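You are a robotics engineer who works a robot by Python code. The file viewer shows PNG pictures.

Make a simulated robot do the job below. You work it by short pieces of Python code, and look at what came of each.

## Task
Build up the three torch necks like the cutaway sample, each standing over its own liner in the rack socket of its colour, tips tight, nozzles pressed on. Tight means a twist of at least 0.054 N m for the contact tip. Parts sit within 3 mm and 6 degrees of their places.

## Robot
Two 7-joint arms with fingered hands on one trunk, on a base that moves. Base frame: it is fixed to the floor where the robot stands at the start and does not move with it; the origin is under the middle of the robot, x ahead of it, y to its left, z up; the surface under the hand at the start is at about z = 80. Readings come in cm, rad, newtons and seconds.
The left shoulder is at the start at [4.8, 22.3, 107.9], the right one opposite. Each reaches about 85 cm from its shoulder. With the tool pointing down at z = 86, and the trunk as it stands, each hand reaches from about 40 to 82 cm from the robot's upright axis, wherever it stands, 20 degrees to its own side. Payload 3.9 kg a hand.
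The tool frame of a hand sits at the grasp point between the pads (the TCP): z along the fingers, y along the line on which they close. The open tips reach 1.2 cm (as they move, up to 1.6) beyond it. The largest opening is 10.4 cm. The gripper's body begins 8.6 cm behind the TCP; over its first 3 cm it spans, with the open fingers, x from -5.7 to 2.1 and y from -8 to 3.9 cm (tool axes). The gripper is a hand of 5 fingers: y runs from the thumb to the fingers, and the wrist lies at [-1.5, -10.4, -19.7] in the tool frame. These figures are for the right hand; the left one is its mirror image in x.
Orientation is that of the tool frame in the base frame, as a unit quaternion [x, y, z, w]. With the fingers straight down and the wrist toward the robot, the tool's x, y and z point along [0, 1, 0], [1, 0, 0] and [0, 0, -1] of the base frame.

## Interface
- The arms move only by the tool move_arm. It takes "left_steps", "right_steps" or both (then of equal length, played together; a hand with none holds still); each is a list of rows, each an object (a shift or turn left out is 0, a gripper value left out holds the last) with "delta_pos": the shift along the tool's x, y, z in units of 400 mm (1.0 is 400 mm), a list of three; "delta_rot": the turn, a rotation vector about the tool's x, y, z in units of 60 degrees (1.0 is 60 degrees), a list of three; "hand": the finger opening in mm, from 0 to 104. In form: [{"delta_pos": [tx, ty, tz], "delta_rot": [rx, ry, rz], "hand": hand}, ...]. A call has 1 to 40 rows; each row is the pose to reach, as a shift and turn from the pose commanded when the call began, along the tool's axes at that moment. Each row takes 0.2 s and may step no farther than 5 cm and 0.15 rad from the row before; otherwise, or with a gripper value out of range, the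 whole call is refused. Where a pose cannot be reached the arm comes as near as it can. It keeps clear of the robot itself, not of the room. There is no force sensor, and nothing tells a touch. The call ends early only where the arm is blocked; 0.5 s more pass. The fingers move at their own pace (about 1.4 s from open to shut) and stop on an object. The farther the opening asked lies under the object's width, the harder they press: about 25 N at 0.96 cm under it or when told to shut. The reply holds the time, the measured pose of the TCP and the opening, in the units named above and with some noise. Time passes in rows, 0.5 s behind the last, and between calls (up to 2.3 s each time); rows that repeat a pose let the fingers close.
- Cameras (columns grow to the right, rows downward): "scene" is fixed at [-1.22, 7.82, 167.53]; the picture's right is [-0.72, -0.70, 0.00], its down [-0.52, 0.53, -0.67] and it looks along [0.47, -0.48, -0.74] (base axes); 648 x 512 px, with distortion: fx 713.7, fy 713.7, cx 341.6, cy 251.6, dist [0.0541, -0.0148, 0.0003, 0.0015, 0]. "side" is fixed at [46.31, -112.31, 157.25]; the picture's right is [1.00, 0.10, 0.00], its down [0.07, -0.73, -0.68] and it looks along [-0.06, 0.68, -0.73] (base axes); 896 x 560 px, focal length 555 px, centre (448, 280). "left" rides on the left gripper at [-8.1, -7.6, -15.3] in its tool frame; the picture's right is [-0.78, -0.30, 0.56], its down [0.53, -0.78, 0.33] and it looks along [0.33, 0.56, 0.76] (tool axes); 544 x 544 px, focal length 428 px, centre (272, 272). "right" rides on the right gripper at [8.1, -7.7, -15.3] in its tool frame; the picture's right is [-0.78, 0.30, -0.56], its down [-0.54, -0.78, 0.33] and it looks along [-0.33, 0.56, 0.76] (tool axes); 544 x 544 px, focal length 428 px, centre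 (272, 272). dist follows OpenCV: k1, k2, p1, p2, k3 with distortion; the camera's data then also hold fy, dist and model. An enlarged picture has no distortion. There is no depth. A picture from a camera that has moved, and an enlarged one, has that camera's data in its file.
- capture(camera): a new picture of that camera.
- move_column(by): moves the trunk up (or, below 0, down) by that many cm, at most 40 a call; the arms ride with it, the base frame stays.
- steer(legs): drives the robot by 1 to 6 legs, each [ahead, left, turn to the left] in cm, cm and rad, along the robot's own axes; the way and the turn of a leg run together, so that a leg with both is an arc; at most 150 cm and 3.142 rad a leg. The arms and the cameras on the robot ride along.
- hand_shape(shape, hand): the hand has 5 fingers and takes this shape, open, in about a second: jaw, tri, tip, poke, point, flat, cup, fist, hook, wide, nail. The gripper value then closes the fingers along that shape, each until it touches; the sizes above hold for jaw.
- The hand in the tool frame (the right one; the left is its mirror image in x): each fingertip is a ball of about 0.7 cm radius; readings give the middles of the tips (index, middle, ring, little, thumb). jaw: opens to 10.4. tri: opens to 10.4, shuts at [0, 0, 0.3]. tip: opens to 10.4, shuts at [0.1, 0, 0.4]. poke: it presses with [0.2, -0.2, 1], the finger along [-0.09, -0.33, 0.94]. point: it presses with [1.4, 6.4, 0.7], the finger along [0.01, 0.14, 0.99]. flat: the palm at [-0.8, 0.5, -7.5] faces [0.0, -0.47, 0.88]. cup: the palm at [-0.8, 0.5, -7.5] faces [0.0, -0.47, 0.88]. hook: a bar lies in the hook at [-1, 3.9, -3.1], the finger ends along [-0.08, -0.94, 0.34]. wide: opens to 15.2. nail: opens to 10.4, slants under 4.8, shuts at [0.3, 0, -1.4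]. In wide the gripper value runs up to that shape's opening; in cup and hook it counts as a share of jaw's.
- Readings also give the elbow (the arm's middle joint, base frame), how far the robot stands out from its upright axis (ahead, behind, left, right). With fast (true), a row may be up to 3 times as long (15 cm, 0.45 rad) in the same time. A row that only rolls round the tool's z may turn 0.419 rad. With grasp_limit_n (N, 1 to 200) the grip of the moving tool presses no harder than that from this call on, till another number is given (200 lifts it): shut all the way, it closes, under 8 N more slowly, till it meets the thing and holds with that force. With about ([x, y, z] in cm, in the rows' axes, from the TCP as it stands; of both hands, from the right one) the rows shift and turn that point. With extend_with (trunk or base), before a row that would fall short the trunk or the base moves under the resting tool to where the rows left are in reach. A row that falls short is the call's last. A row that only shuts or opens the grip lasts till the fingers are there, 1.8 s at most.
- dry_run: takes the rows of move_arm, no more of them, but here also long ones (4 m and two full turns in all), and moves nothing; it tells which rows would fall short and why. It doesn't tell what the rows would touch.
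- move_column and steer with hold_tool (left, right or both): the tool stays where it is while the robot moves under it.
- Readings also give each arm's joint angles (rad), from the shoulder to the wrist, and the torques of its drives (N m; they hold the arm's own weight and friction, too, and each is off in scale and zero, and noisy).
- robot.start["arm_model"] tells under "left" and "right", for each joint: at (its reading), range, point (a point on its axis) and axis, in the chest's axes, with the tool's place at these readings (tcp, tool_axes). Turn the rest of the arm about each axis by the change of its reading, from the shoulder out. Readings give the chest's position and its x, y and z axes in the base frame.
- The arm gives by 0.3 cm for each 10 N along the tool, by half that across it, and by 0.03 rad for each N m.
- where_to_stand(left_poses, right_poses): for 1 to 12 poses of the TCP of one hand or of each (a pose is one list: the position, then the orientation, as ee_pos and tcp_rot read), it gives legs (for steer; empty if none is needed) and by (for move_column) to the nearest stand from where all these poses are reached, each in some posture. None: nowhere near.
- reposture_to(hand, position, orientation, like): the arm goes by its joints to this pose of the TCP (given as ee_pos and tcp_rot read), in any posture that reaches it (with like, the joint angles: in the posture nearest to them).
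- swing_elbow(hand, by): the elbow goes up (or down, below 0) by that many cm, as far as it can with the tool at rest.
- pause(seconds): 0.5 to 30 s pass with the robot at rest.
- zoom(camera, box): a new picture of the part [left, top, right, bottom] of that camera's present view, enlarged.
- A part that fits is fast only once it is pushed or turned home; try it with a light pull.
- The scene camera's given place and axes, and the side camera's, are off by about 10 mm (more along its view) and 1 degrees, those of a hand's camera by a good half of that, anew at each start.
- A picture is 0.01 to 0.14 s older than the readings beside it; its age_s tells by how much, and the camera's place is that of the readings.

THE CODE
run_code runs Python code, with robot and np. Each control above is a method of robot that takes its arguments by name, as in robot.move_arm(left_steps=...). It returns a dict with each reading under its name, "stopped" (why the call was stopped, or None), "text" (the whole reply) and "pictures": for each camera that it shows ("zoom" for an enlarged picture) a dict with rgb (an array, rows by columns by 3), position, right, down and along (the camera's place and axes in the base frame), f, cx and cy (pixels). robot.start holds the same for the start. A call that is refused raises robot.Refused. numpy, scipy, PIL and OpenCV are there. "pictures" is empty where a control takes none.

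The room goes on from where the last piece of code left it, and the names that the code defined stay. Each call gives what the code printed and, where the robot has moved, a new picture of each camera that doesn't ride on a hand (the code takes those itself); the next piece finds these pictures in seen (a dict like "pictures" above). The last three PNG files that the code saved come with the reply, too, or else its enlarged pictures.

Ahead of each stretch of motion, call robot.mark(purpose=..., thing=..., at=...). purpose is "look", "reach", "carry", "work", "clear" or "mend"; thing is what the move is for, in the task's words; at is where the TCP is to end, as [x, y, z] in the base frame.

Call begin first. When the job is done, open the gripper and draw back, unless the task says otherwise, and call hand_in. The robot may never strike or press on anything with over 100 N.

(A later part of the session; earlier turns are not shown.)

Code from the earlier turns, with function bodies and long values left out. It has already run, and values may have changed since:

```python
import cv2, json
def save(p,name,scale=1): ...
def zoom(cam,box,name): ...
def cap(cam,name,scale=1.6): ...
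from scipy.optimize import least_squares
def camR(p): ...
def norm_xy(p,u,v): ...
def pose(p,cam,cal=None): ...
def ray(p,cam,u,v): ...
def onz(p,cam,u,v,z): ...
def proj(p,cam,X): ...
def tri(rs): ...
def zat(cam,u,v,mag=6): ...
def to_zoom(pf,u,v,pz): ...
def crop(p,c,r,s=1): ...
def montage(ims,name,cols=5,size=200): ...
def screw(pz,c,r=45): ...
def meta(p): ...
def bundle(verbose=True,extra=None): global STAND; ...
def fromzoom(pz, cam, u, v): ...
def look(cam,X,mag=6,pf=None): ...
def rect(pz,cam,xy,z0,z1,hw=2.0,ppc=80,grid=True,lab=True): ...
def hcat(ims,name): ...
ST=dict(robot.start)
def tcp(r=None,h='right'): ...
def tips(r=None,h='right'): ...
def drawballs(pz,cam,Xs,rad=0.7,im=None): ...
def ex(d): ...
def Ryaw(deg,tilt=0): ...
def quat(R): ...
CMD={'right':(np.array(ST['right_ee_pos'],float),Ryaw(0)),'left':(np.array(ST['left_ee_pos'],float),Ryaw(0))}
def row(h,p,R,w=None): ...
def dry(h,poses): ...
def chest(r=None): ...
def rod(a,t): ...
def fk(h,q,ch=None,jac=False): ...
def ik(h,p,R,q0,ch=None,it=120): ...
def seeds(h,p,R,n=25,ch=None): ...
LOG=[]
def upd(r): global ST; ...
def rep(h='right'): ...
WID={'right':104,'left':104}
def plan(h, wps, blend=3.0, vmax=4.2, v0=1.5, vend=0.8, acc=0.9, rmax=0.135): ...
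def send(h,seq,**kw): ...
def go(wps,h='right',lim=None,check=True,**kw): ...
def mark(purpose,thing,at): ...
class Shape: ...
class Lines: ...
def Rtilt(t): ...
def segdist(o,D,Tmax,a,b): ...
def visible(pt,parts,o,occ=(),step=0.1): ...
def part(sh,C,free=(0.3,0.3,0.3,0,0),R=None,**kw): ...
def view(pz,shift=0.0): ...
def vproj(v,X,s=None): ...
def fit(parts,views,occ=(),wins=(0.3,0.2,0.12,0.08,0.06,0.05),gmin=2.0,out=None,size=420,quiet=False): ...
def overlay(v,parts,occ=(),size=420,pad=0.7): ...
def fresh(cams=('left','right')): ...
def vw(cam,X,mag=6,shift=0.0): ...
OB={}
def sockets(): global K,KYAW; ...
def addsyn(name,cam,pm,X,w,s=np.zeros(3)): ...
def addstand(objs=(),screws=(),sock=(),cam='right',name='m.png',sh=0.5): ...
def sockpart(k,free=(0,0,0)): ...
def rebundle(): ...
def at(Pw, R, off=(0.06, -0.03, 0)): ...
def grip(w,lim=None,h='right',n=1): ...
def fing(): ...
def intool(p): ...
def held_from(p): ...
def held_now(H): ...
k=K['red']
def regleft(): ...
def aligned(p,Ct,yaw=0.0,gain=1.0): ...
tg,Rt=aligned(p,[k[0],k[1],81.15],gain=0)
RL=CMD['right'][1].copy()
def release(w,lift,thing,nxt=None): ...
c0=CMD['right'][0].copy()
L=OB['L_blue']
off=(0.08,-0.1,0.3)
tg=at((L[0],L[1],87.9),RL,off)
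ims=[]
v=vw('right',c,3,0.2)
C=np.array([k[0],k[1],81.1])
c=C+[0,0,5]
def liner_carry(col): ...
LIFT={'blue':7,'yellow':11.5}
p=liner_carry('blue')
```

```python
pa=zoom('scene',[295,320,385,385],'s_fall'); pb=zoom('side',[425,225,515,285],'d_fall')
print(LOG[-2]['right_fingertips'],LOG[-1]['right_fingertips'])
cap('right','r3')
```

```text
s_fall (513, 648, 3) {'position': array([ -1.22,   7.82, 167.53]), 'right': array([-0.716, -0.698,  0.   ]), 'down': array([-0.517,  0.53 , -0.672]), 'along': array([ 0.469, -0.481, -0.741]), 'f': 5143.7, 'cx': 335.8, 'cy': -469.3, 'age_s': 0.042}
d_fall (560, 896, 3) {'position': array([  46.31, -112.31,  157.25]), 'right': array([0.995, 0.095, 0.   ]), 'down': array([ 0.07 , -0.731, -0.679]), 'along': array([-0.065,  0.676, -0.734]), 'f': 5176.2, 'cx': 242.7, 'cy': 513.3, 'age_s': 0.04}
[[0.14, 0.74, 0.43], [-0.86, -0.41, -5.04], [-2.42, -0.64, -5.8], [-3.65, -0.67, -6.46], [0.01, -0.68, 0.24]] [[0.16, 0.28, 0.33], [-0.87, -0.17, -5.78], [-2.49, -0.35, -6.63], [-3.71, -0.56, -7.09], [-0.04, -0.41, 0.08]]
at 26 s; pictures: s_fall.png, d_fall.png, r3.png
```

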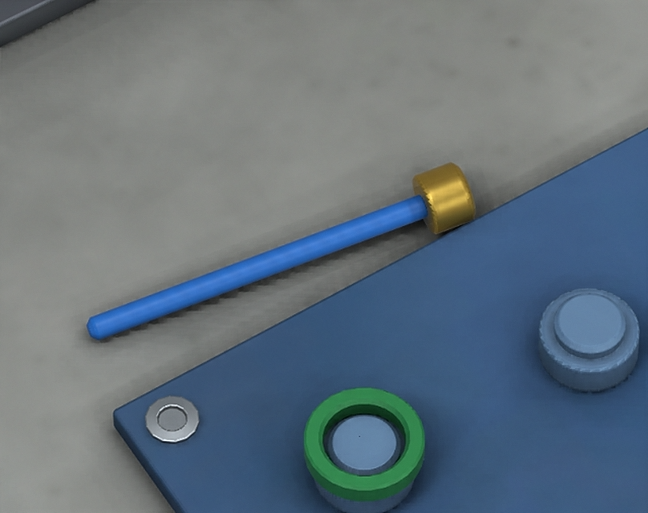

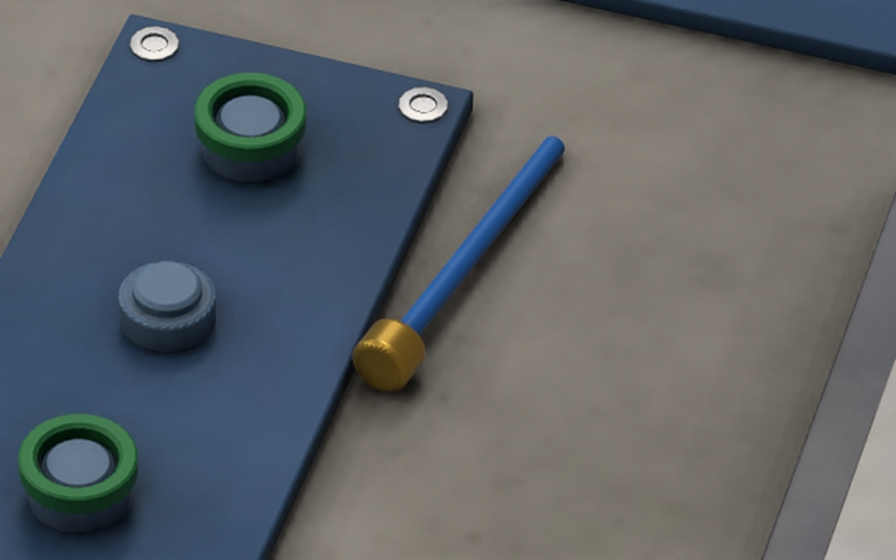

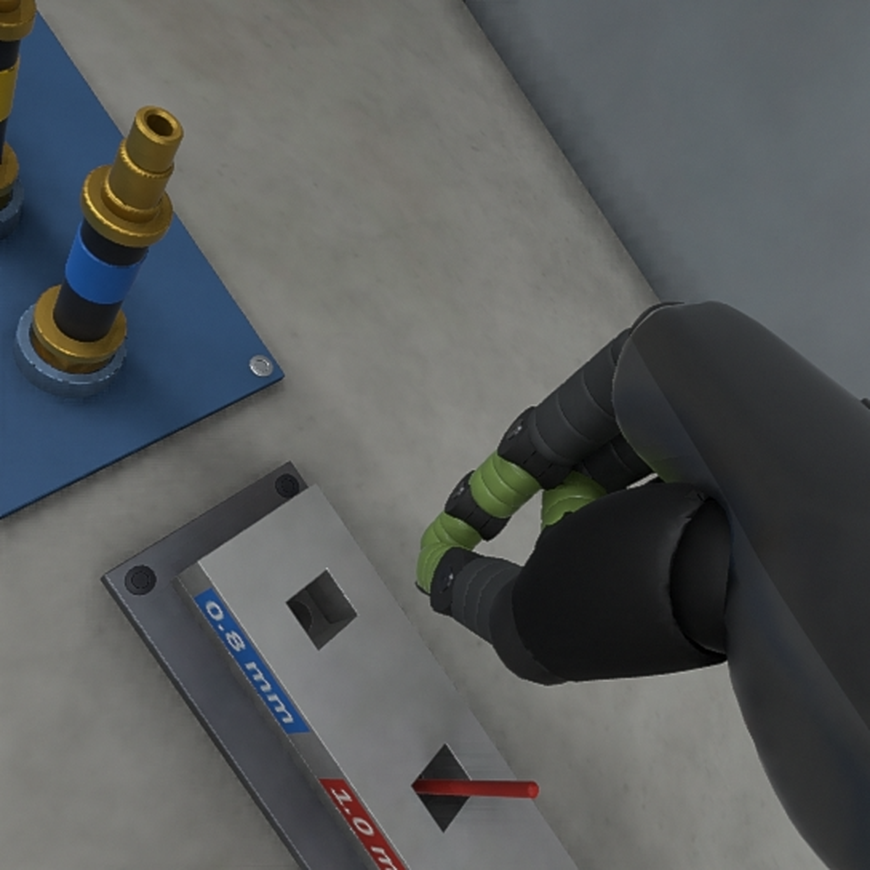

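```python
import inspect,re
def Rz2(a):
    a=np.array(a,float)/np.linalg.norm(a); ax=np.cross([0,0,1.],a); s=np.linalg.norm(ax)
    return np.eye(3) if s<1e-9 else rod(ax/s,np.arctan2(s,a[2]))
def fit(parts,views,occ=(),wins=(0.3,0.2,0.12,0.08,0.06,0.05),gmin=2.0,out=None,size=420,quiet=False):
    for p in parts: p['C0']=p['C'].copy();p['R0']=p['R'].copy();p['x']=np.zeros(6)
    for w in wins:
        data=[]
        for vi,v in enumerate(views):
            H,W=v['im'].shape[:2]
            for pi,p in enumerate(parts):
                if p.get('ghost') or v['p']['cam'] in p.get('skip',()): continue
                L,T=visible(p,parts,v['o']+v['s'],occ)
                if not len(L): continue
                X=L@p['R'].T+p['C']; uv,dep=vproj(v,X); uv2,_=vproj(v,X+0.01*T@p['R'].T)
                t=uv2-uv;t/=np.linalg.norm(t,axis=1)[:,None]+1e-9;nr=np.c_[-t[:,1],t[:,0]]; ppc=v['p']['f']/dep.mean()
                wp=max(w*ppc,2.5); ds=np.arange(-wp-1,wp+1.01,0.5); tw=min(max(1,0.025*ppc),4)
                prof=0
                for a in(-tw,0,tw):
                    Q=(uv[:,None]+nr[:,None]*ds[None,:,None]+t[:,None]*a).astype(np.float32)
                    prof=prof+cv2.remap(v['im'],Q[...,0],Q[...,1],cv2.INTER_LINEAR,borderMode=cv2.BORDER_REPLICATE)/3
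                g=np.linalg.norm(prof[:,2:]-prof[:,:-2],axis=2); dd=ds[1:-1]
                pk=np.zeros_like(g,bool); pk[:,1:-1]=(g[:,1:-1]>=g[:,:-2])&(g[:,1:-1]>g[:,2:])
                sc=np.where(pk,g**0.7*np.exp(-0.5*(dd/wp*1.2)**2),0); j=sc.argmax(1).clip(1,g.shape[1]-2); ar=np.arange(len(j))
                gm,g0,gp=g[ar,j-1],g[ar,j],g[ar,j+1]; off=dd[j]+0.25*(gm-gp)/np.minimum(gm-2*g0+gp,-1e-6)
                ok=(sc.max(1)>0)&(g0>gmin)&(uv[:,0]>3)&(uv[:,1]>3)&(uv[:,0]<W-4)&(uv[:,1]<H-4)
                if ok.sum(): data.append((vi,pi,L[ok],(uv+nr*off[:,None])[ok],nr[ok],ppc,np.minimum(1,g0[ok]/10)**0.5,len(L)))
        idx=[(pi,a) for pi,p in enumerate(parts) for a in range(6) if p['free'][a]>0]; vs=[vi for vi,v in enumerate(views) if v['shift']>0]
        def unpack(x):
            xs=[np.zeros(6) for p in parts]
            for k,(pi,a) in enumerate(idx): xs[pi][a]=x[k]
            ss={vi:x[len(idx)+3*k:len(idx)+3*k+3] for k,vi in enumerate(vs)}
            ps=[]
            for p,xx in zip(parts,xs):
                if 'on' in p: ps.append((ps[p['on']][0]+ps[p['on']][1]@(p['rel']+xx[:3]),ps[p['on']][1]@Rtilt(xx[3:5])@rod([0,0,1],xx[5]+p.get('spin',0))))
                else: ps.append((p['C0']+xx[:3],p['R0']@Rtilt(xx[3:5])@rod([0,0,1],xx[5])))
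            return xs,ps,ss
        def res(x,det=False):
            xs,ps,ss=unpack(x); o=[]
            for vi,pi,L,e,nr,ppc,wt,_ in data:
                uv,_=vproj(views[vi],L@ps[pi][1].T+ps[pi][0],ss.get(vi)); r=((uv-e)*nr).sum(1)/ppc
                if det: o.append(r); continue
                sc=max(w/4,0.015); o.append(np.sign(r)*np.sqrt(np.log1p((r/sc)**2))*wt*sc/0.04)
            if det: return o
            o.append(np.array([xs[pi][a]/parts[pi]['free'][a] for pi,a in idx]))
            for vi in vs: o.append(ss[vi]/views[vi]['shift'])
            return np.concatenate(o)
        x0=np.array([parts[pi]['x'][a] for pi,a in idx]+[c for vi in vs for c in views[vi]['s']])
        if len(x0)==0: break
        s=least_squares(res,x0,max_nfev=15); xs,ps,ss=unpack(s.x)
        for p,xx,(C,R) in zip(parts,xs,ps): p['x']=xx;p['C']=C;p['R']=R
        for vi in vs: views[vi]['s']=ss[vi]
    if len(x0):
        rr=res(s.x,True)
        for pi,p in enumerate(parts): p['q']={views[d[0]]['p']['cam']:(np.abs(r)<0.03).sum()/d[7] for d,r in zip(data,rr) if d[1]==pi}
    if not quiet and len(x0):
        sd=np.sqrt(np.diag(np.linalg.pinv(s.jac.T@s.jac)))
        for pi,p in enumerate(parts):
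            if p['free'].any(): print(p.get('name',pi),'C',p['C'],'lean(deg)',np.degrees(p['R'][:2,2]).round(2),'yaw',round(np.degrees(np.arctan2(p['R'][1,0],p['R'][0,0])),1),'sd',np.array([sd[k] for k,(a,b) in enumerate(idx) if a==pi]))
        print('   ',' '.join('%s%d:%d/%d'%(views[d[0]]['p']['cam'][:2],d[1],(np.abs(r)<0.03).sum(),d[7]) for d,r in zip(data,rr)),{views[vi]['p']['cam']:views[vi]['s'].round(2).tolist() for vi in vs})
    if out is not None:
        for v in views: out.append(overlay(v,parts,occ,size))
    return parts
top=tri([ray(pa,'scene',90,329),ray(pb,'side',556,143)])[0]; foot=tri([ray(pa,'scene',445,198),ray(pb,'side',389,355)])[0]
a=(top-foot)/np.linalg.norm(top-foot); print(top,foot,a)
ims=[]; pl_=part('liner',foot-0.47*a,(0.2,0.2,0.2,0.05,0.05),R=Rz2(a),name='lying'); c=(top+foot)/2
fit([pl_],[vw('scene',c),vw('side',c)],out=ims,size=600); montage(ims,'m.png',2,600)
a=pl_['R'][:,2]; F=pl_['C']; print('axis',a,'foot',F,'top',F+8.25*a,'yaw',np.degrees(np.arctan2(-a[0],a[1])))
addstand(['N_blue'],['A_fr'],['blue'],name='m2.png'); rebundle()
```

```text
[ 44.069 -29.636  80.456] [ 41.045 -36.88   80.871] [ 0.385  0.922 -0.053]
lying C [ 40.868 -37.259  80.902] lean(deg) [22.01 52.82] yaw -23.9 sd [0.006 0.009 0.01  0.002 0.002]
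    sc0:201/232 si0:150/235 {}
axis [ 0.384  0.922 -0.051] foot [ 40.868 -37.259  80.902] top [ 44.037 -29.654  80.478] yaw -22.62347689988034
scene [ 0.147  0.037 -1.57 ] [ 0.634 -0.845 -0.508] sd [0.139 0.121 0.151] [0.069 0.088 0.082]
side [-0.167 -0.025  0.258] [ 0.184 -0.452 -0.522] sd [0.207 0.106 0.181] [0.04  0.102 0.088]
right [-0.273 -0.126 -0.489] [-0.556 -0.07  -0.49 ] sd [0.069 0.069 0.069] [0.127 0.112 0.113]
rms 0.0093210276005185 [('F_right_0', 'scene', 0, 0.051), ('F_right_4', 'scene', 0, 0.041), ('F_right_4', 'right', 0, 0.054), ('F_left_4', 'scene', 0, 0.047), ('F_left_4', 'side', 0, 0.047)]
stands {0: ([0.02, 0.01, 0.02], [0.02, 0.09, 0.05]), 1: ([0.01, -0.03, -0.03], [-0.08, -0.12, -0.02]), 2: ([-0.02, 0.01, 0.0], [0.04, 0.06, -0.02])}
{'blue': array([ 54.749, -36.359,  84.38 ]), 'red': array([ 53.017, -44.152,  84.382]), 'yellow': array([ 51.282, -51.937,  84.38 ])} -12.545951136962382
at 26 s; pictures: m.png, m2.png
```

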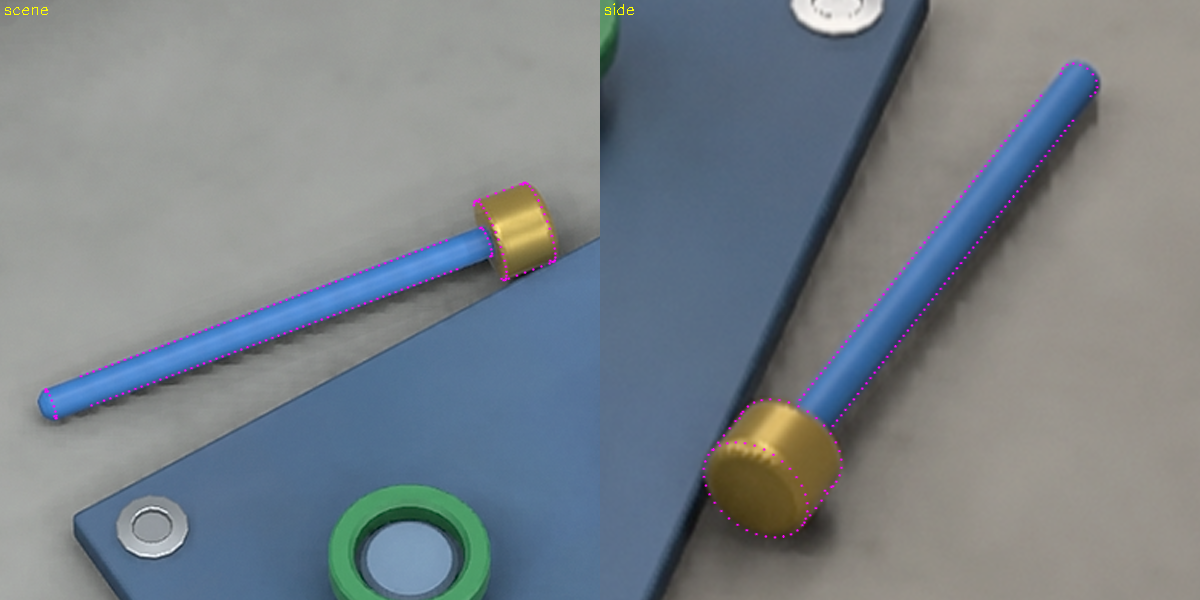

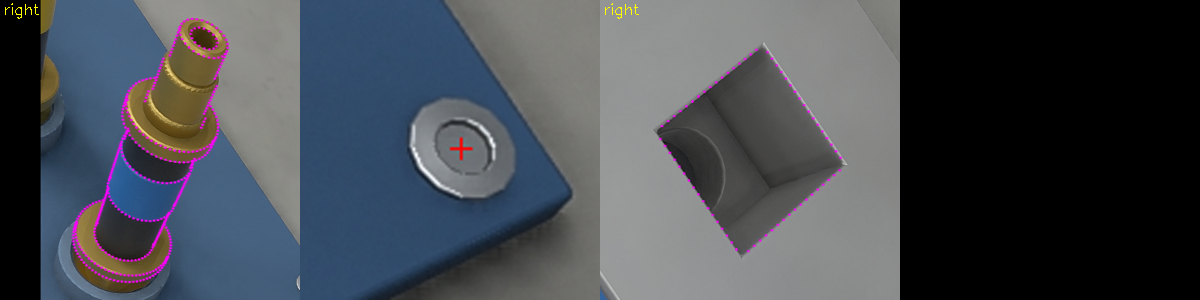

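```python
def Rpick(th): return Ryaw(-22.6)@rod([0,1,0],-np.radians(th))
print('rod in tool at th=30',Rpick(30).T@a,'z axis',Rpick(30)[:,2])
G=F+7.0*a
def Rplace(th,yaw):
    at_=Rpick(th).T@a; R=Ryaw(yaw)@rod([0,1,0],np.radians(90-th)); 
    return R
for th in [0,15,30,45]:
    R=Rpick(th); s=seeds('right',G+[0,0,0.5],R,10)
    print('pick',th,[(o[0].round(2).tolist(),round(o[1],2)) for o in s[:2]],'cam',(G+R@[8.1,-7.7,-15.3]).round(1))
    for yaw in [-110,-90,-70,-50,-30]:
        R=Rplace(th,yaw); P_=K['blue']*[1,1,0]+[0,0,88.3]
        q,e,mg=ik('right',P_,R,[1.0,0.8,-0.6,2.0,1.0,-0.5,0.5]); pt=fk('right',q,None,True)[3]
        print('   place',yaw,'rod',(R@Rpick(th).T@a).round(2),'e',round(e,2),'mg',round(mg,2),q.round(2),'wrist',pt[6].round(0),pt[5].round(0),'elbow',pt[3].round(0))
```

```text
rod in tool at th=30 [ 0.891  0.    -0.455] z axis [-0.192 -0.462 -0.866]
pick 0 [([1.51, 1.27, -1.63, 2.29, -2.43, 1.37, -1.6], np.float64(0.23)), ([-0.72, 2.17, 0.42, 2.29, 0.76, -1.03, 1.94], np.float64(0.23))] cam [ 39.6 -20.4  95.8]
   place -110 rod [ 0.05 -0.02  1.  ] e 0.0 mg 0.46 [ 0.29  0.06 -0.13  1.87  1.85  1.19 -0.48] wrist [ 43. -24.  87.] [ 40. -20.  87.] elbow [ 12. -24.  76.]
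   place -90 rod [ 0.05 -0.    1.  ] e 0.0 mg 0.33 [ 0.16 -0.07  0.17  2.03 -0.89 -0.63  2.28] wrist [ 39. -29.  87.] [ 35. -26.  87.] elbow [  8. -20.  75.]
   place -70 rod [0.05 0.02 1.  ] e 0.0 mg 0.47 [ 0.1   0.09  0.31  2.04  0.03 -0.46  1.65] wrist [ 38. -35.  87.] [ 33. -33.  87.] elbow [  6. -26.  75.]
   place -50 rod [0.04 0.03 1.  ] e 0.0 mg 0.6 [ 0.03  0.49  0.27  1.91  0.9  -0.34  1.22] wrist [ 38. -41.  87.] [ 33. -41.  87.] elbow [  4. -38.  79.]
   place -30 rod [0.03 0.04 1.  ] e 0.0 mg 0.85 [ 0.55  1.36 -0.91  1.66  1.05  0.47  1.8 ] wrist [ 41. -46.  87.] [ 36. -48.  87.] elbow [  9. -54. 101.]
pick 15 [([1.75, 1.06, -1.9, 2.24, -2.37, 1.6, -1.57], np.float64(0.28)), ([1.36, 1.08, -1.45, 2.24, 0.67, -1.73, 1.42], np.float64(0.28))] cam [ 41.  -17.   93.2]
   place -110 rod [ 0.05 -0.02  1.  ] e 0.0 mg 0.39 [ 0.36 -0.01 -0.07  1.96 -1.1  -1.31  2.26] wrist [ 43. -24.  91.] [ 40. -20.  92.] elbow [ 14. -22.  76.]
   place -90 rod [ 0.05 -0.    1.  ] e 0.0 mg 0.4 [ 0.22  0.08  0.08  2.12 -0.65 -1.04  2.  ] wrist [ 40. -29.  91.] [ 35. -26.  92.] elbow [ 10. -25.  75.]
   place -70 rod [0.05 0.02 1.  ] e 0.0 mg 0.38 [ 0.15  0.21  0.26  2.14 -0.   -0.85  1.62] wrist [ 38. -35.  91.] [ 33. -33.  92.] elbow [  7. -30.  76.]
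   place -50 rod [0.04 0.03 1.  ] e 0.0 mg 0.51 [ 0.08  0.53  0.3   2.01  0.67 -0.68  1.34] wrist [ 39. -41.  91.] [ 33. -41.  92.] elbow [  5. -39.  80.]
   place -30 rod [0.03 0.04 1.  ] e 0.0 mg 0.76 [ 0.68  1.45 -0.96  1.76  0.98  0.19  1.79] wrist [ 41. -46.  91.] [ 36. -48.  92.] elbow [  9. -55. 104.]
pick 30 [([1.9, 0.82, -2.12, 2.15, -2.27, 1.73, -1.53], np.float64(0.28)), ([0.42, -0.19, -0.0, 2.15, -0.84, -1.77, -0.24], np.float64(0.22))] cam [ 42.1 -14.3  89.7]
   place -110 rod [ 0.05 -0.02  1.  ] e 0.0 mg 0.35 [ 0.48 -0.05 -0.02  1.97 -0.99 -1.52  1.93] wrist [ 44. -25.  95.] [ 42. -20.  97.] elbow [ 18. -21.  78.]
   place -90 rod [ 0.05 -0.    1.  ] e 0.0 mg 0.38 [ 0.37  0.1   0.07  2.14 -0.54 -1.37  1.72] wrist [ 41. -29.  95.] [ 37. -26.  97.] elbow [ 14. -26.  77.]
   place -70 rod [0.05 0.02 1.  ] e 0.0 mg 0.35 [ 0.28  0.3   0.2   2.17 -0.   -1.23  1.52] wrist [ 39. -34.  95.] [ 34. -33.  97.] elbow [ 11. -32.  77.]
   place -50 rod [0.04 0.03 1.  ] e 0.0 mg 0.45 [ 0.17  0.67  0.22  2.06  0.57 -0.97  1.43] wrist [ 39. -40.  95.] [ 34. -40.  97.] elbow [  8. -43.  82.]
   place -30 rod [0.03 0.04 1.  ] e 0.0 mg 0.68 [ 0.16  1.24 -0.1   1.83  1.35 -0.43  1.11] wrist [ 42. -45.  95.] [ 37. -47.  97.] elbow [  7. -53.  97.]
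pick 45 [([0.39, -0.18, -0.12, 2.03, -1.07, -1.72, -0.26], np.float64(0.22)), ([1.95, 0.58, -2.29, 2.03, -2.14, 1.81, -1.52], np.float64(0.2))] cam [ 42.8 -12.6  85.6]
   place -110 rod [ 0.05 -0.02  1.  ] e 0.0 mg 0.26 [ 0.64 -0.14  0.09  1.91 -1.   -1.67  1.63] wrist [ 46. -26.  98.] [ 44. -21. 101.] elbow [ 22. -18.  80.]
   place -90 rod [ 0.05 -0.    1.  ] e 0.0 mg 0.38 [ 0.55 -0.02  0.14  2.07 -0.61 -1.6   1.38] wrist [ 43. -29.  98.] [ 40. -26. 101.] elbow [ 20. -22.  79.]
   place -70 rod [0.05 0.02 1.  ] e 0.0 mg 0.38 [ 0.44  0.42  0.08  2.13  0.01 -1.57  1.48] wrist [ 41. -34.  98.] [ 37. -32. 101.] elbow [ 16. -36.  80.]
   place -50 rod [0.04 0.03 1.  ] e 0.0 mg 0.45 [ 0.33  0.9  -0.01  2.06  0.56 -1.19  1.55] wrist [ 41. -39.  98.] [ 37. -38. 101.] elbow [ 11. -48.  88.]
   place -30 rod [0.03 0.04 1.  ] e 0.0 mg 0.63 [ 0.35  1.21 -0.16  1.88  1.11 -0.78  1.2 ] wrist [ 43. -43.  98.] [ 38. -44. 101.] elbow [ 10. -53.  97.]
at 26 s; pictures: none, as the robot has not moved
```

```python
G=F+6.9*a; RP=Rpick(5)
mark('mend','blue liner',(G[0],G[1],80.2))
upd(robot.hand_shape(shape='nail',hand='right')); WID['right']=104; print(ST['right_fingertips'],ST['right_width'])
tg=at((G[0],G[1],81.6),RP,(0.25,0,0))
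go([(tg+[1,-0.5,7.5],RP,35),(tg,RP,14)],blend=3,vmax=3.0,vend=0.5)
print(ST['right_fingertips']); fresh()
T=tips(); c=(T[0]+T[4])/2-[0,0,1]
ims=[]
for cam,m in [('right',4),('side',6),('scene',6),('left',6)]:
    try:
        pz=look(cam,c,m); ims.append(crop({'rgb':drawballs(pz,cam,T[[0,4]])},proj(pz,cam,c),240 if cam=='right' else 140))
    except Exception as e: print(cam,e)
montage(ims,'m.png',2,600)
```

```text
[[0.02, 5.51, 0.27], [-0.88, -0.41, -4.83], [-2.49, -0.73, -5.76], [-3.55, -0.83, -6.32], [0.0, -5.52, 0.31]] 9.24
t 29.9 right pos [ 43.34 -30.96  81.66] err [-0.083  0.169  0.038] roterr(deg) [0.137 0.058 0.23 ] w 1.7 q [-0.812, 2.147, 0.565, 2.285, 0.817, -1.176, 1.833]
[[0.31, 1.49, -1.34], [-0.93, -0.44, -4.67], [-2.53, -0.72, -5.57], [-3.63, -0.78, -6.2], [0.25, -1.65, -1.54]]
at 30 s; pictures: scene, side, m.png
```

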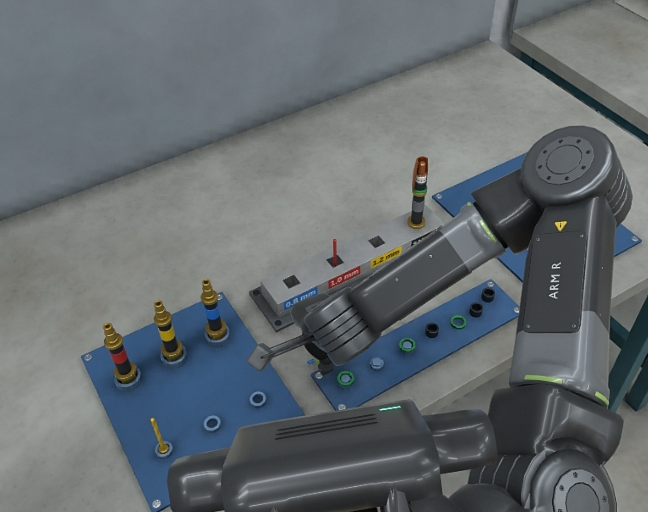

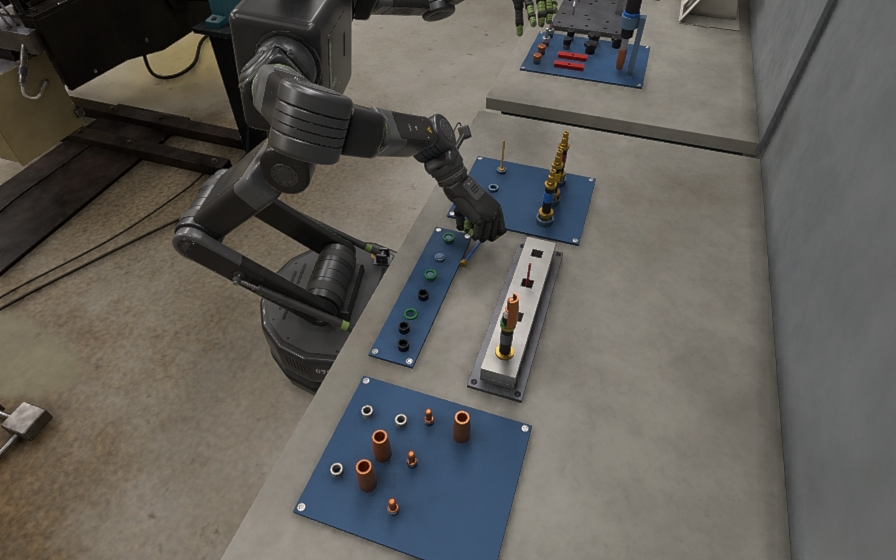

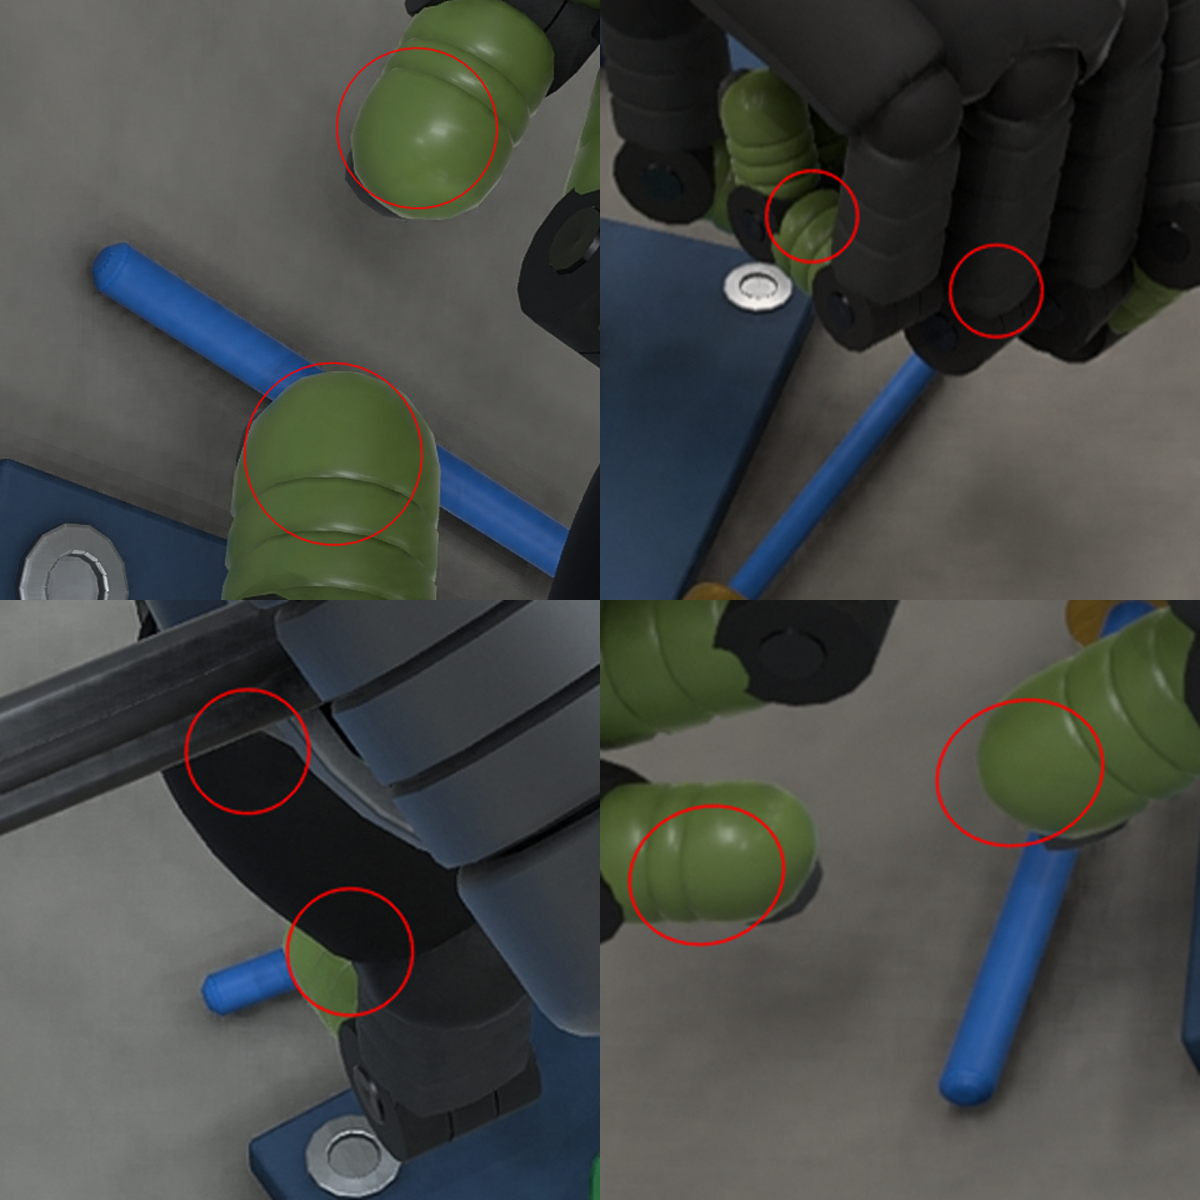

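```python
def relright(p,c,mag=3):
    v=vw('right',c,mag,0.2); q=dict(p); q['free']=np.zeros(6); ims=[]
    fit([q],[v],fing(),out=ims,quiet=True); t,R=tcp(); return v['s'],ims
s,ims=relright(pl_,G); t,R=tcp(); print('shift',s,'G in tool',R.T@(G-s-t))
c0,R=CMD['right']
tg=c0+R@np.array([0,0.15,0]); tg[2]=79.65
go([(tg+[0,0,0.9],R,11),(tg,R,11)],blend=0.3,v0=0.6,vend=0.2,acc=0.2)
print(ST['right_fingertips']); fresh()
def peek(c,cams=(('right',4),('left',6)),name='m.png',balls=False,size=600,r=(260,170)):
    ims=[];T=tips()
    for cam,m in cams:
        pz=look(cam,c,m); ims.append(crop({'rgb':drawballs(pz,cam,T[[0,4]]) if balls else pz['rgb']},proj(pz,cam,c),r[0] if cam=='right' else r[1]))
    montage(ims,name,2,size)
peek(G+[0,0,0.5])
```

```text
shift [ 0.104 -0.097  0.053] G in tool [0.273 0.011 1.146]
t 31.6 right pos [ 43.56 -31.08  79.74] err [-0.001  0.106  0.09 ] roterr(deg) [0.137 0.058 0.23 ] w 1.22 q [-0.876, 2.162, 0.562, 2.26, 0.761, -1.155, 1.874]
[[0.3, 1.33, -1.37], [-0.93, -0.44, -4.67], [-2.49, -0.64, -5.51], [-3.64, -0.81, -6.09], [0.31, -1.4, -1.53]]
at 32 s; pictures: scene, side, m.png
```

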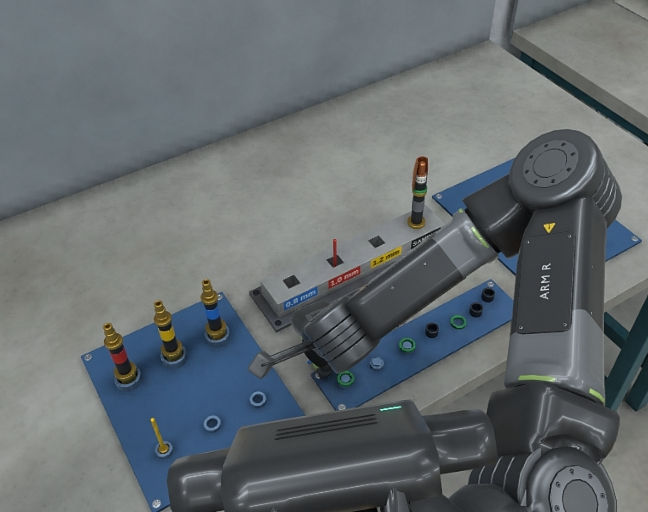

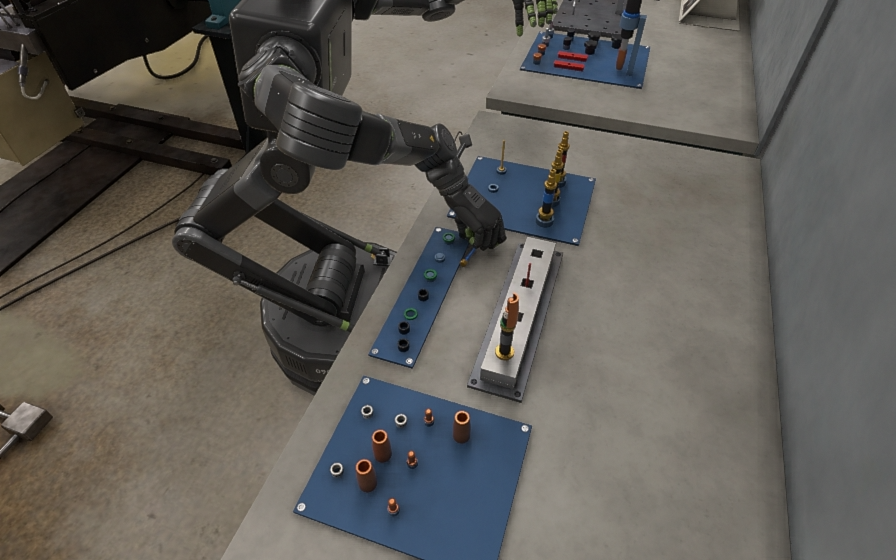

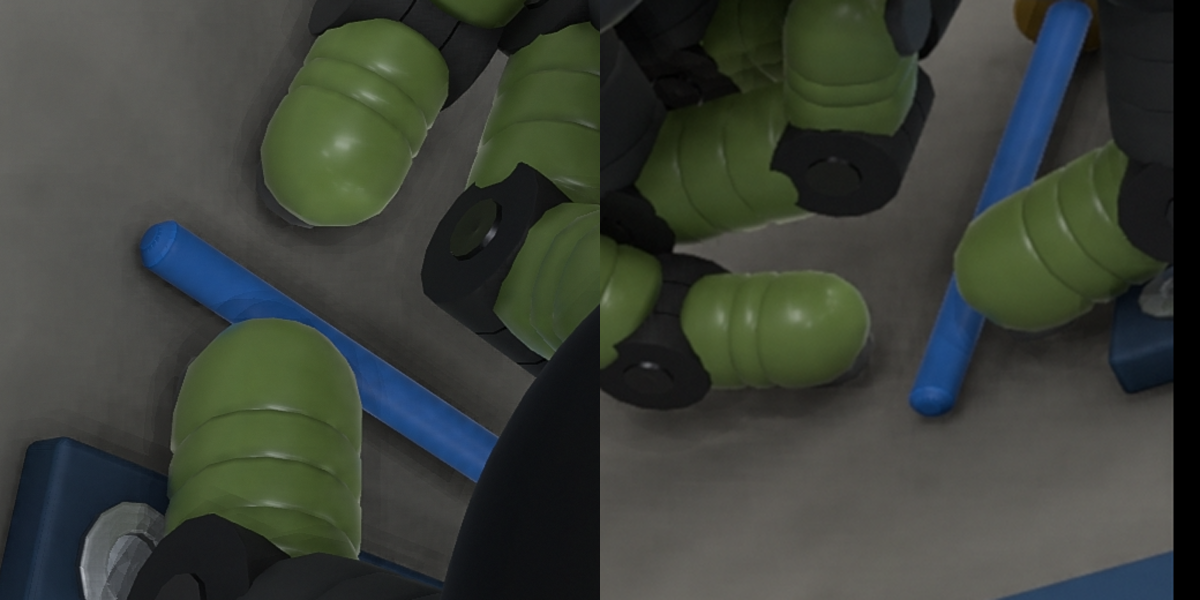

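```python
c0,R=CMD['right']; print(ST['right_joint torques'])
send('right',[(c0-[0,0,0.25],R,11)])
print(ST['right_fingertips'],ST['right_joint torques']); fresh()
s,ims=relright(pl_,G); t,R=tcp(); print('shift',s,'G in tool',R.T@(G-s-t))
peek(G+[0,0,0.5])
```

```text
[10.77, 4.12, 4.35, 0.29, -0.67, -0.16, -0.15]
t 32.1 right pos [ 43.34 -30.93  79.72] err [-0.221  0.256  0.32 ] roterr(deg) [0.137 0.058 0.23 ] w 1.23 q [-0.878, 2.162, 0.562, 2.262, 0.757, -1.157, 1.878]
[[0.3, 1.33, -1.37], [-0.93, -0.44, -4.67], [-2.49, -0.64, -5.51], [-3.64, -0.81, -6.09], [0.33, -1.34, -1.6]] [8.8, 4.96, 3.98, 0.05, -0.66, -0.07, -0.12]
shift [ 0.096 -0.075  0.048] G in tool [ 0.063  0.035 -0.788]
at 32 s; pictures: scene, side, m.png
```

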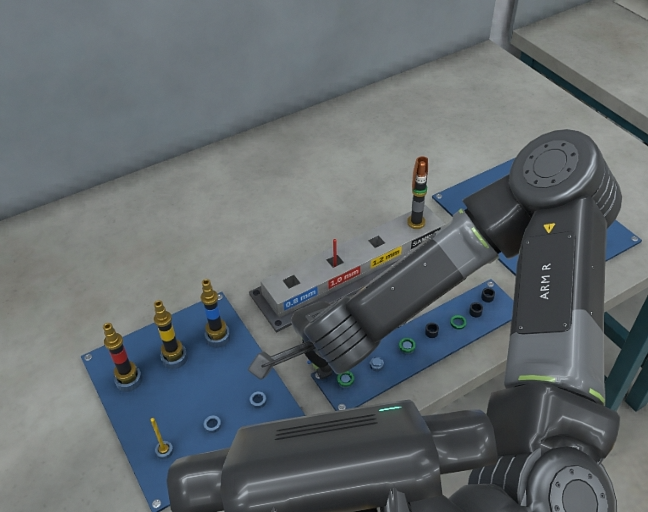

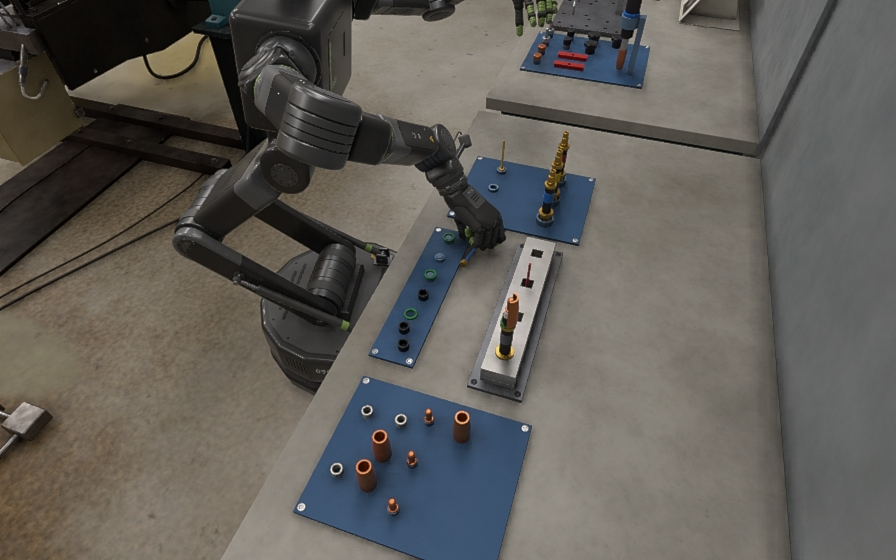

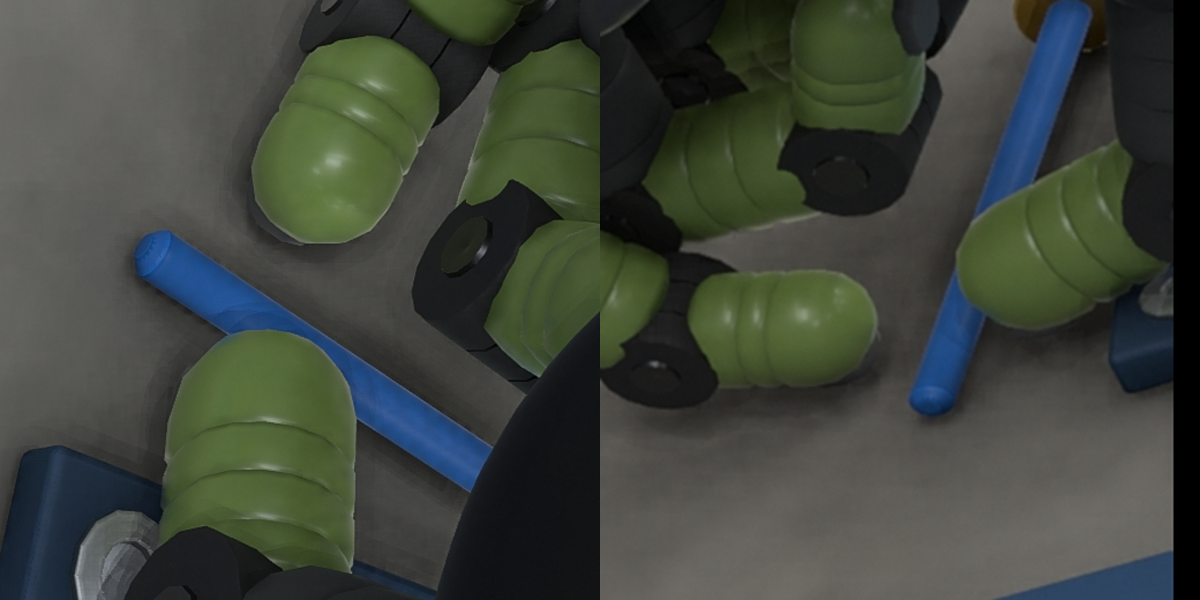

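```python
grip(0,5)
print(ST['right_fingertips']); fresh()
peek(G+[0,0,0.5])
ims=[]; pq=part('liner',pl_['C'],(0.3,0.3,0.2,0.05,0.05),R=pl_['R'],name='lying',zr=(0,4)); c=F+2*a
fit([pq],[vw('side',c),vw('left',c,6,0.5)],out=ims,size=400); montage(ims,'m2.png',2,400)
```

```text
t 33.3 right pos [ 43.44 -30.91  79.54] err [-0.121  0.276  0.14 ] roterr(deg) [0.137 0.058 0.23 ] w 0.07 q [-0.88, 2.162, 0.56, 2.262, 0.756, -1.157, 1.88]
[[0.39, 0.62, -1.31], [-0.86, -0.4, -4.94], [-2.57, -0.75, -5.81], [-3.64, -0.9, -6.38], [0.23, -1.05, -1.48]]
lying C [ 40.929 -37.297  80.848] lean(deg) [20.43 53.47] yaw -22.0 sd [0.013 0.146 0.148 0.004 0.007]
    si0:134/141 le0:60/146 {'left': [-0.29, -0.11, 0.09]}
at 33 s; pictures: scene, side, m.png, m2.png
```

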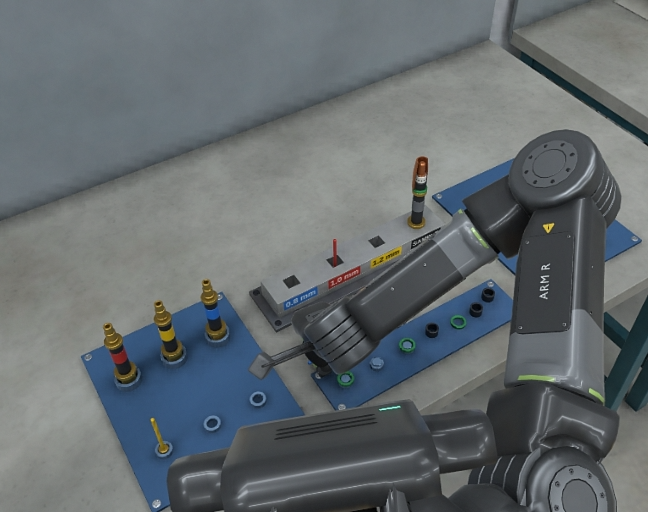

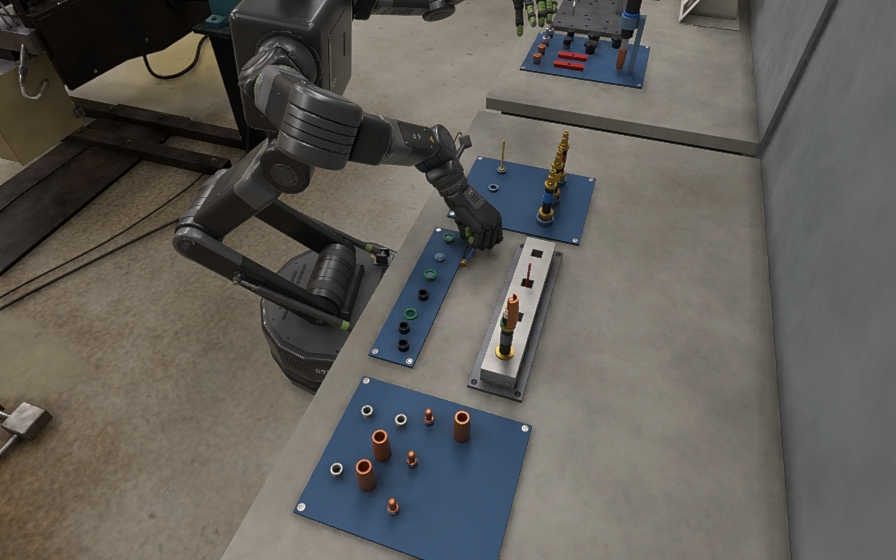

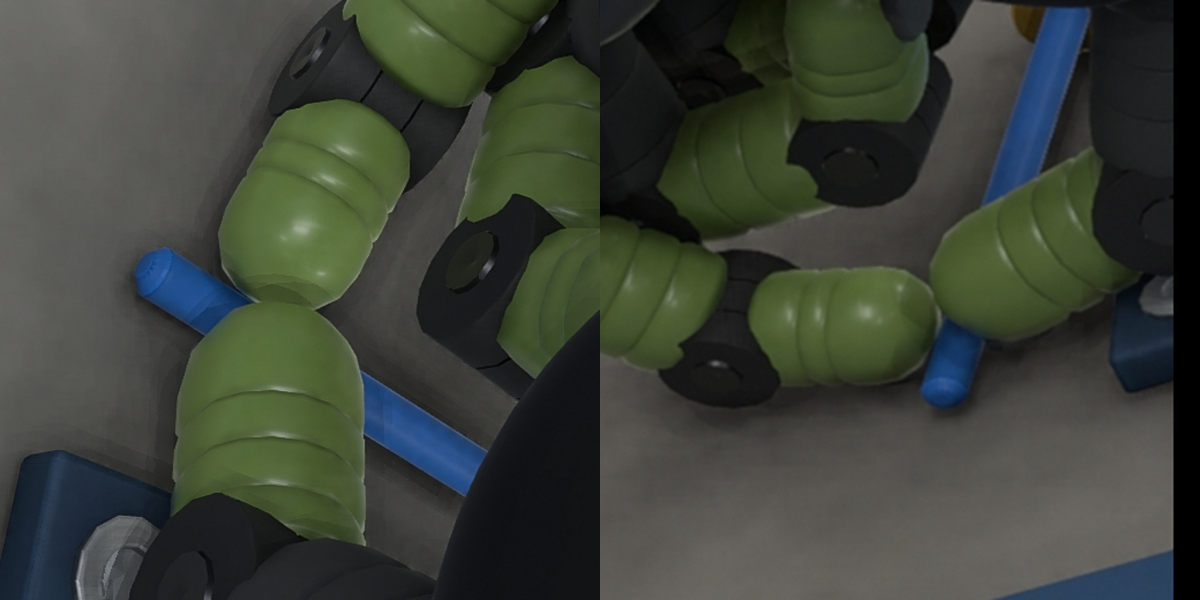

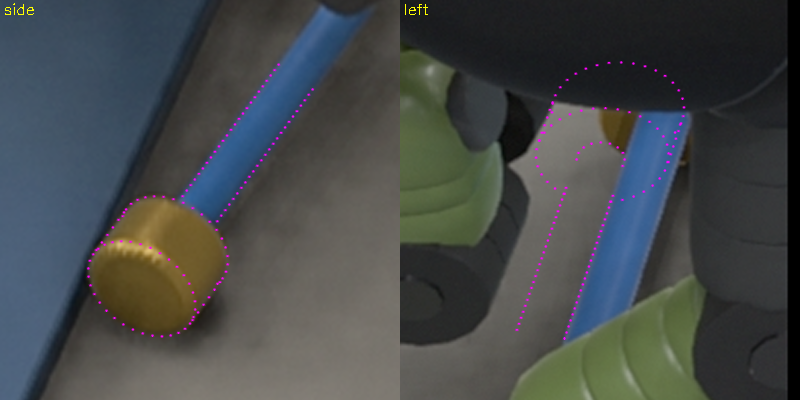

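```python
c0,R0p=CMD['right']; c0=c0.copy(); piv=F+0.5*a; ax=np.cross(a,[0,0,1.]);ax/=np.linalg.norm(ax)
def swing(deg,lift):
    dR=rod(ax,np.radians(deg)); return piv+dR@(c0-piv)+[0,0,lift],dR@R0p
seq=[(c0+[0,0,0.3],R0p,0)]+[swing(d,l)+(0,) for d,l in [(3,0.5),(7,0.6),(12,0.6)]]
send('right',seq)
print(ST['right_fingertips']); fresh()
t,R=tcp(); peek(t+R@[0.3,0,-0.8])
ims=[]; dR=rod(ax,np.radians(12)); pq=part('liner',piv+dR@(F-piv)+[0,0,0.2],(0.3,0.3,0.3,0.08,0.08),R=dR@pl_['R'],name='lying'); c=pq['C']+3*pq['R'][:,2]
T=tips(); oc=[(T[0],T[0]+R@[0,2,-2],0.8),(T[4],T[4]+R@[0,-2,-2],0.9),(t+R@[-3,2,-4],t+R@[-2,-2,-7],2.5)]
fit([pq],[vw('side',c),vw('right',c,2.5)],oc,out=ims,size=500); montage(ims,'m2.png',2,500); print(pq['R'][:,2],R.T@pq['R'][:,2],R.T@(pq['C']-t))
```

```text
t 34.6 right pos [ 43.49 -30.94  81.46] err [-0.138  0.087  0.151] roterr(deg) [ 0.181 -0.046  0.141] w 0.01 q [-0.784, 1.951, 0.539, 2.297, 0.726, -1.012, 1.817]
[[0.5, 0.49, -1.34], [-0.95, -0.34, -5.69], [-2.5, -0.5, -6.48], [-3.69, -0.58, -6.89], [0.22, -1.0, -1.54]]
lying C [ 41.147 -37.141  80.727] lean(deg) [17.72 53.07] yaw -13.5 sd [0.009 0.034 0.038 0.005 0.01 ]
    si0:110/128 ri0:27/77 {}
[0.309 0.926 0.216] [ 0.993 -0.068 -0.092] [-6.666  0.204 -0.102]
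at 35 s; pictures: scene, side, m.png, m2.png
```

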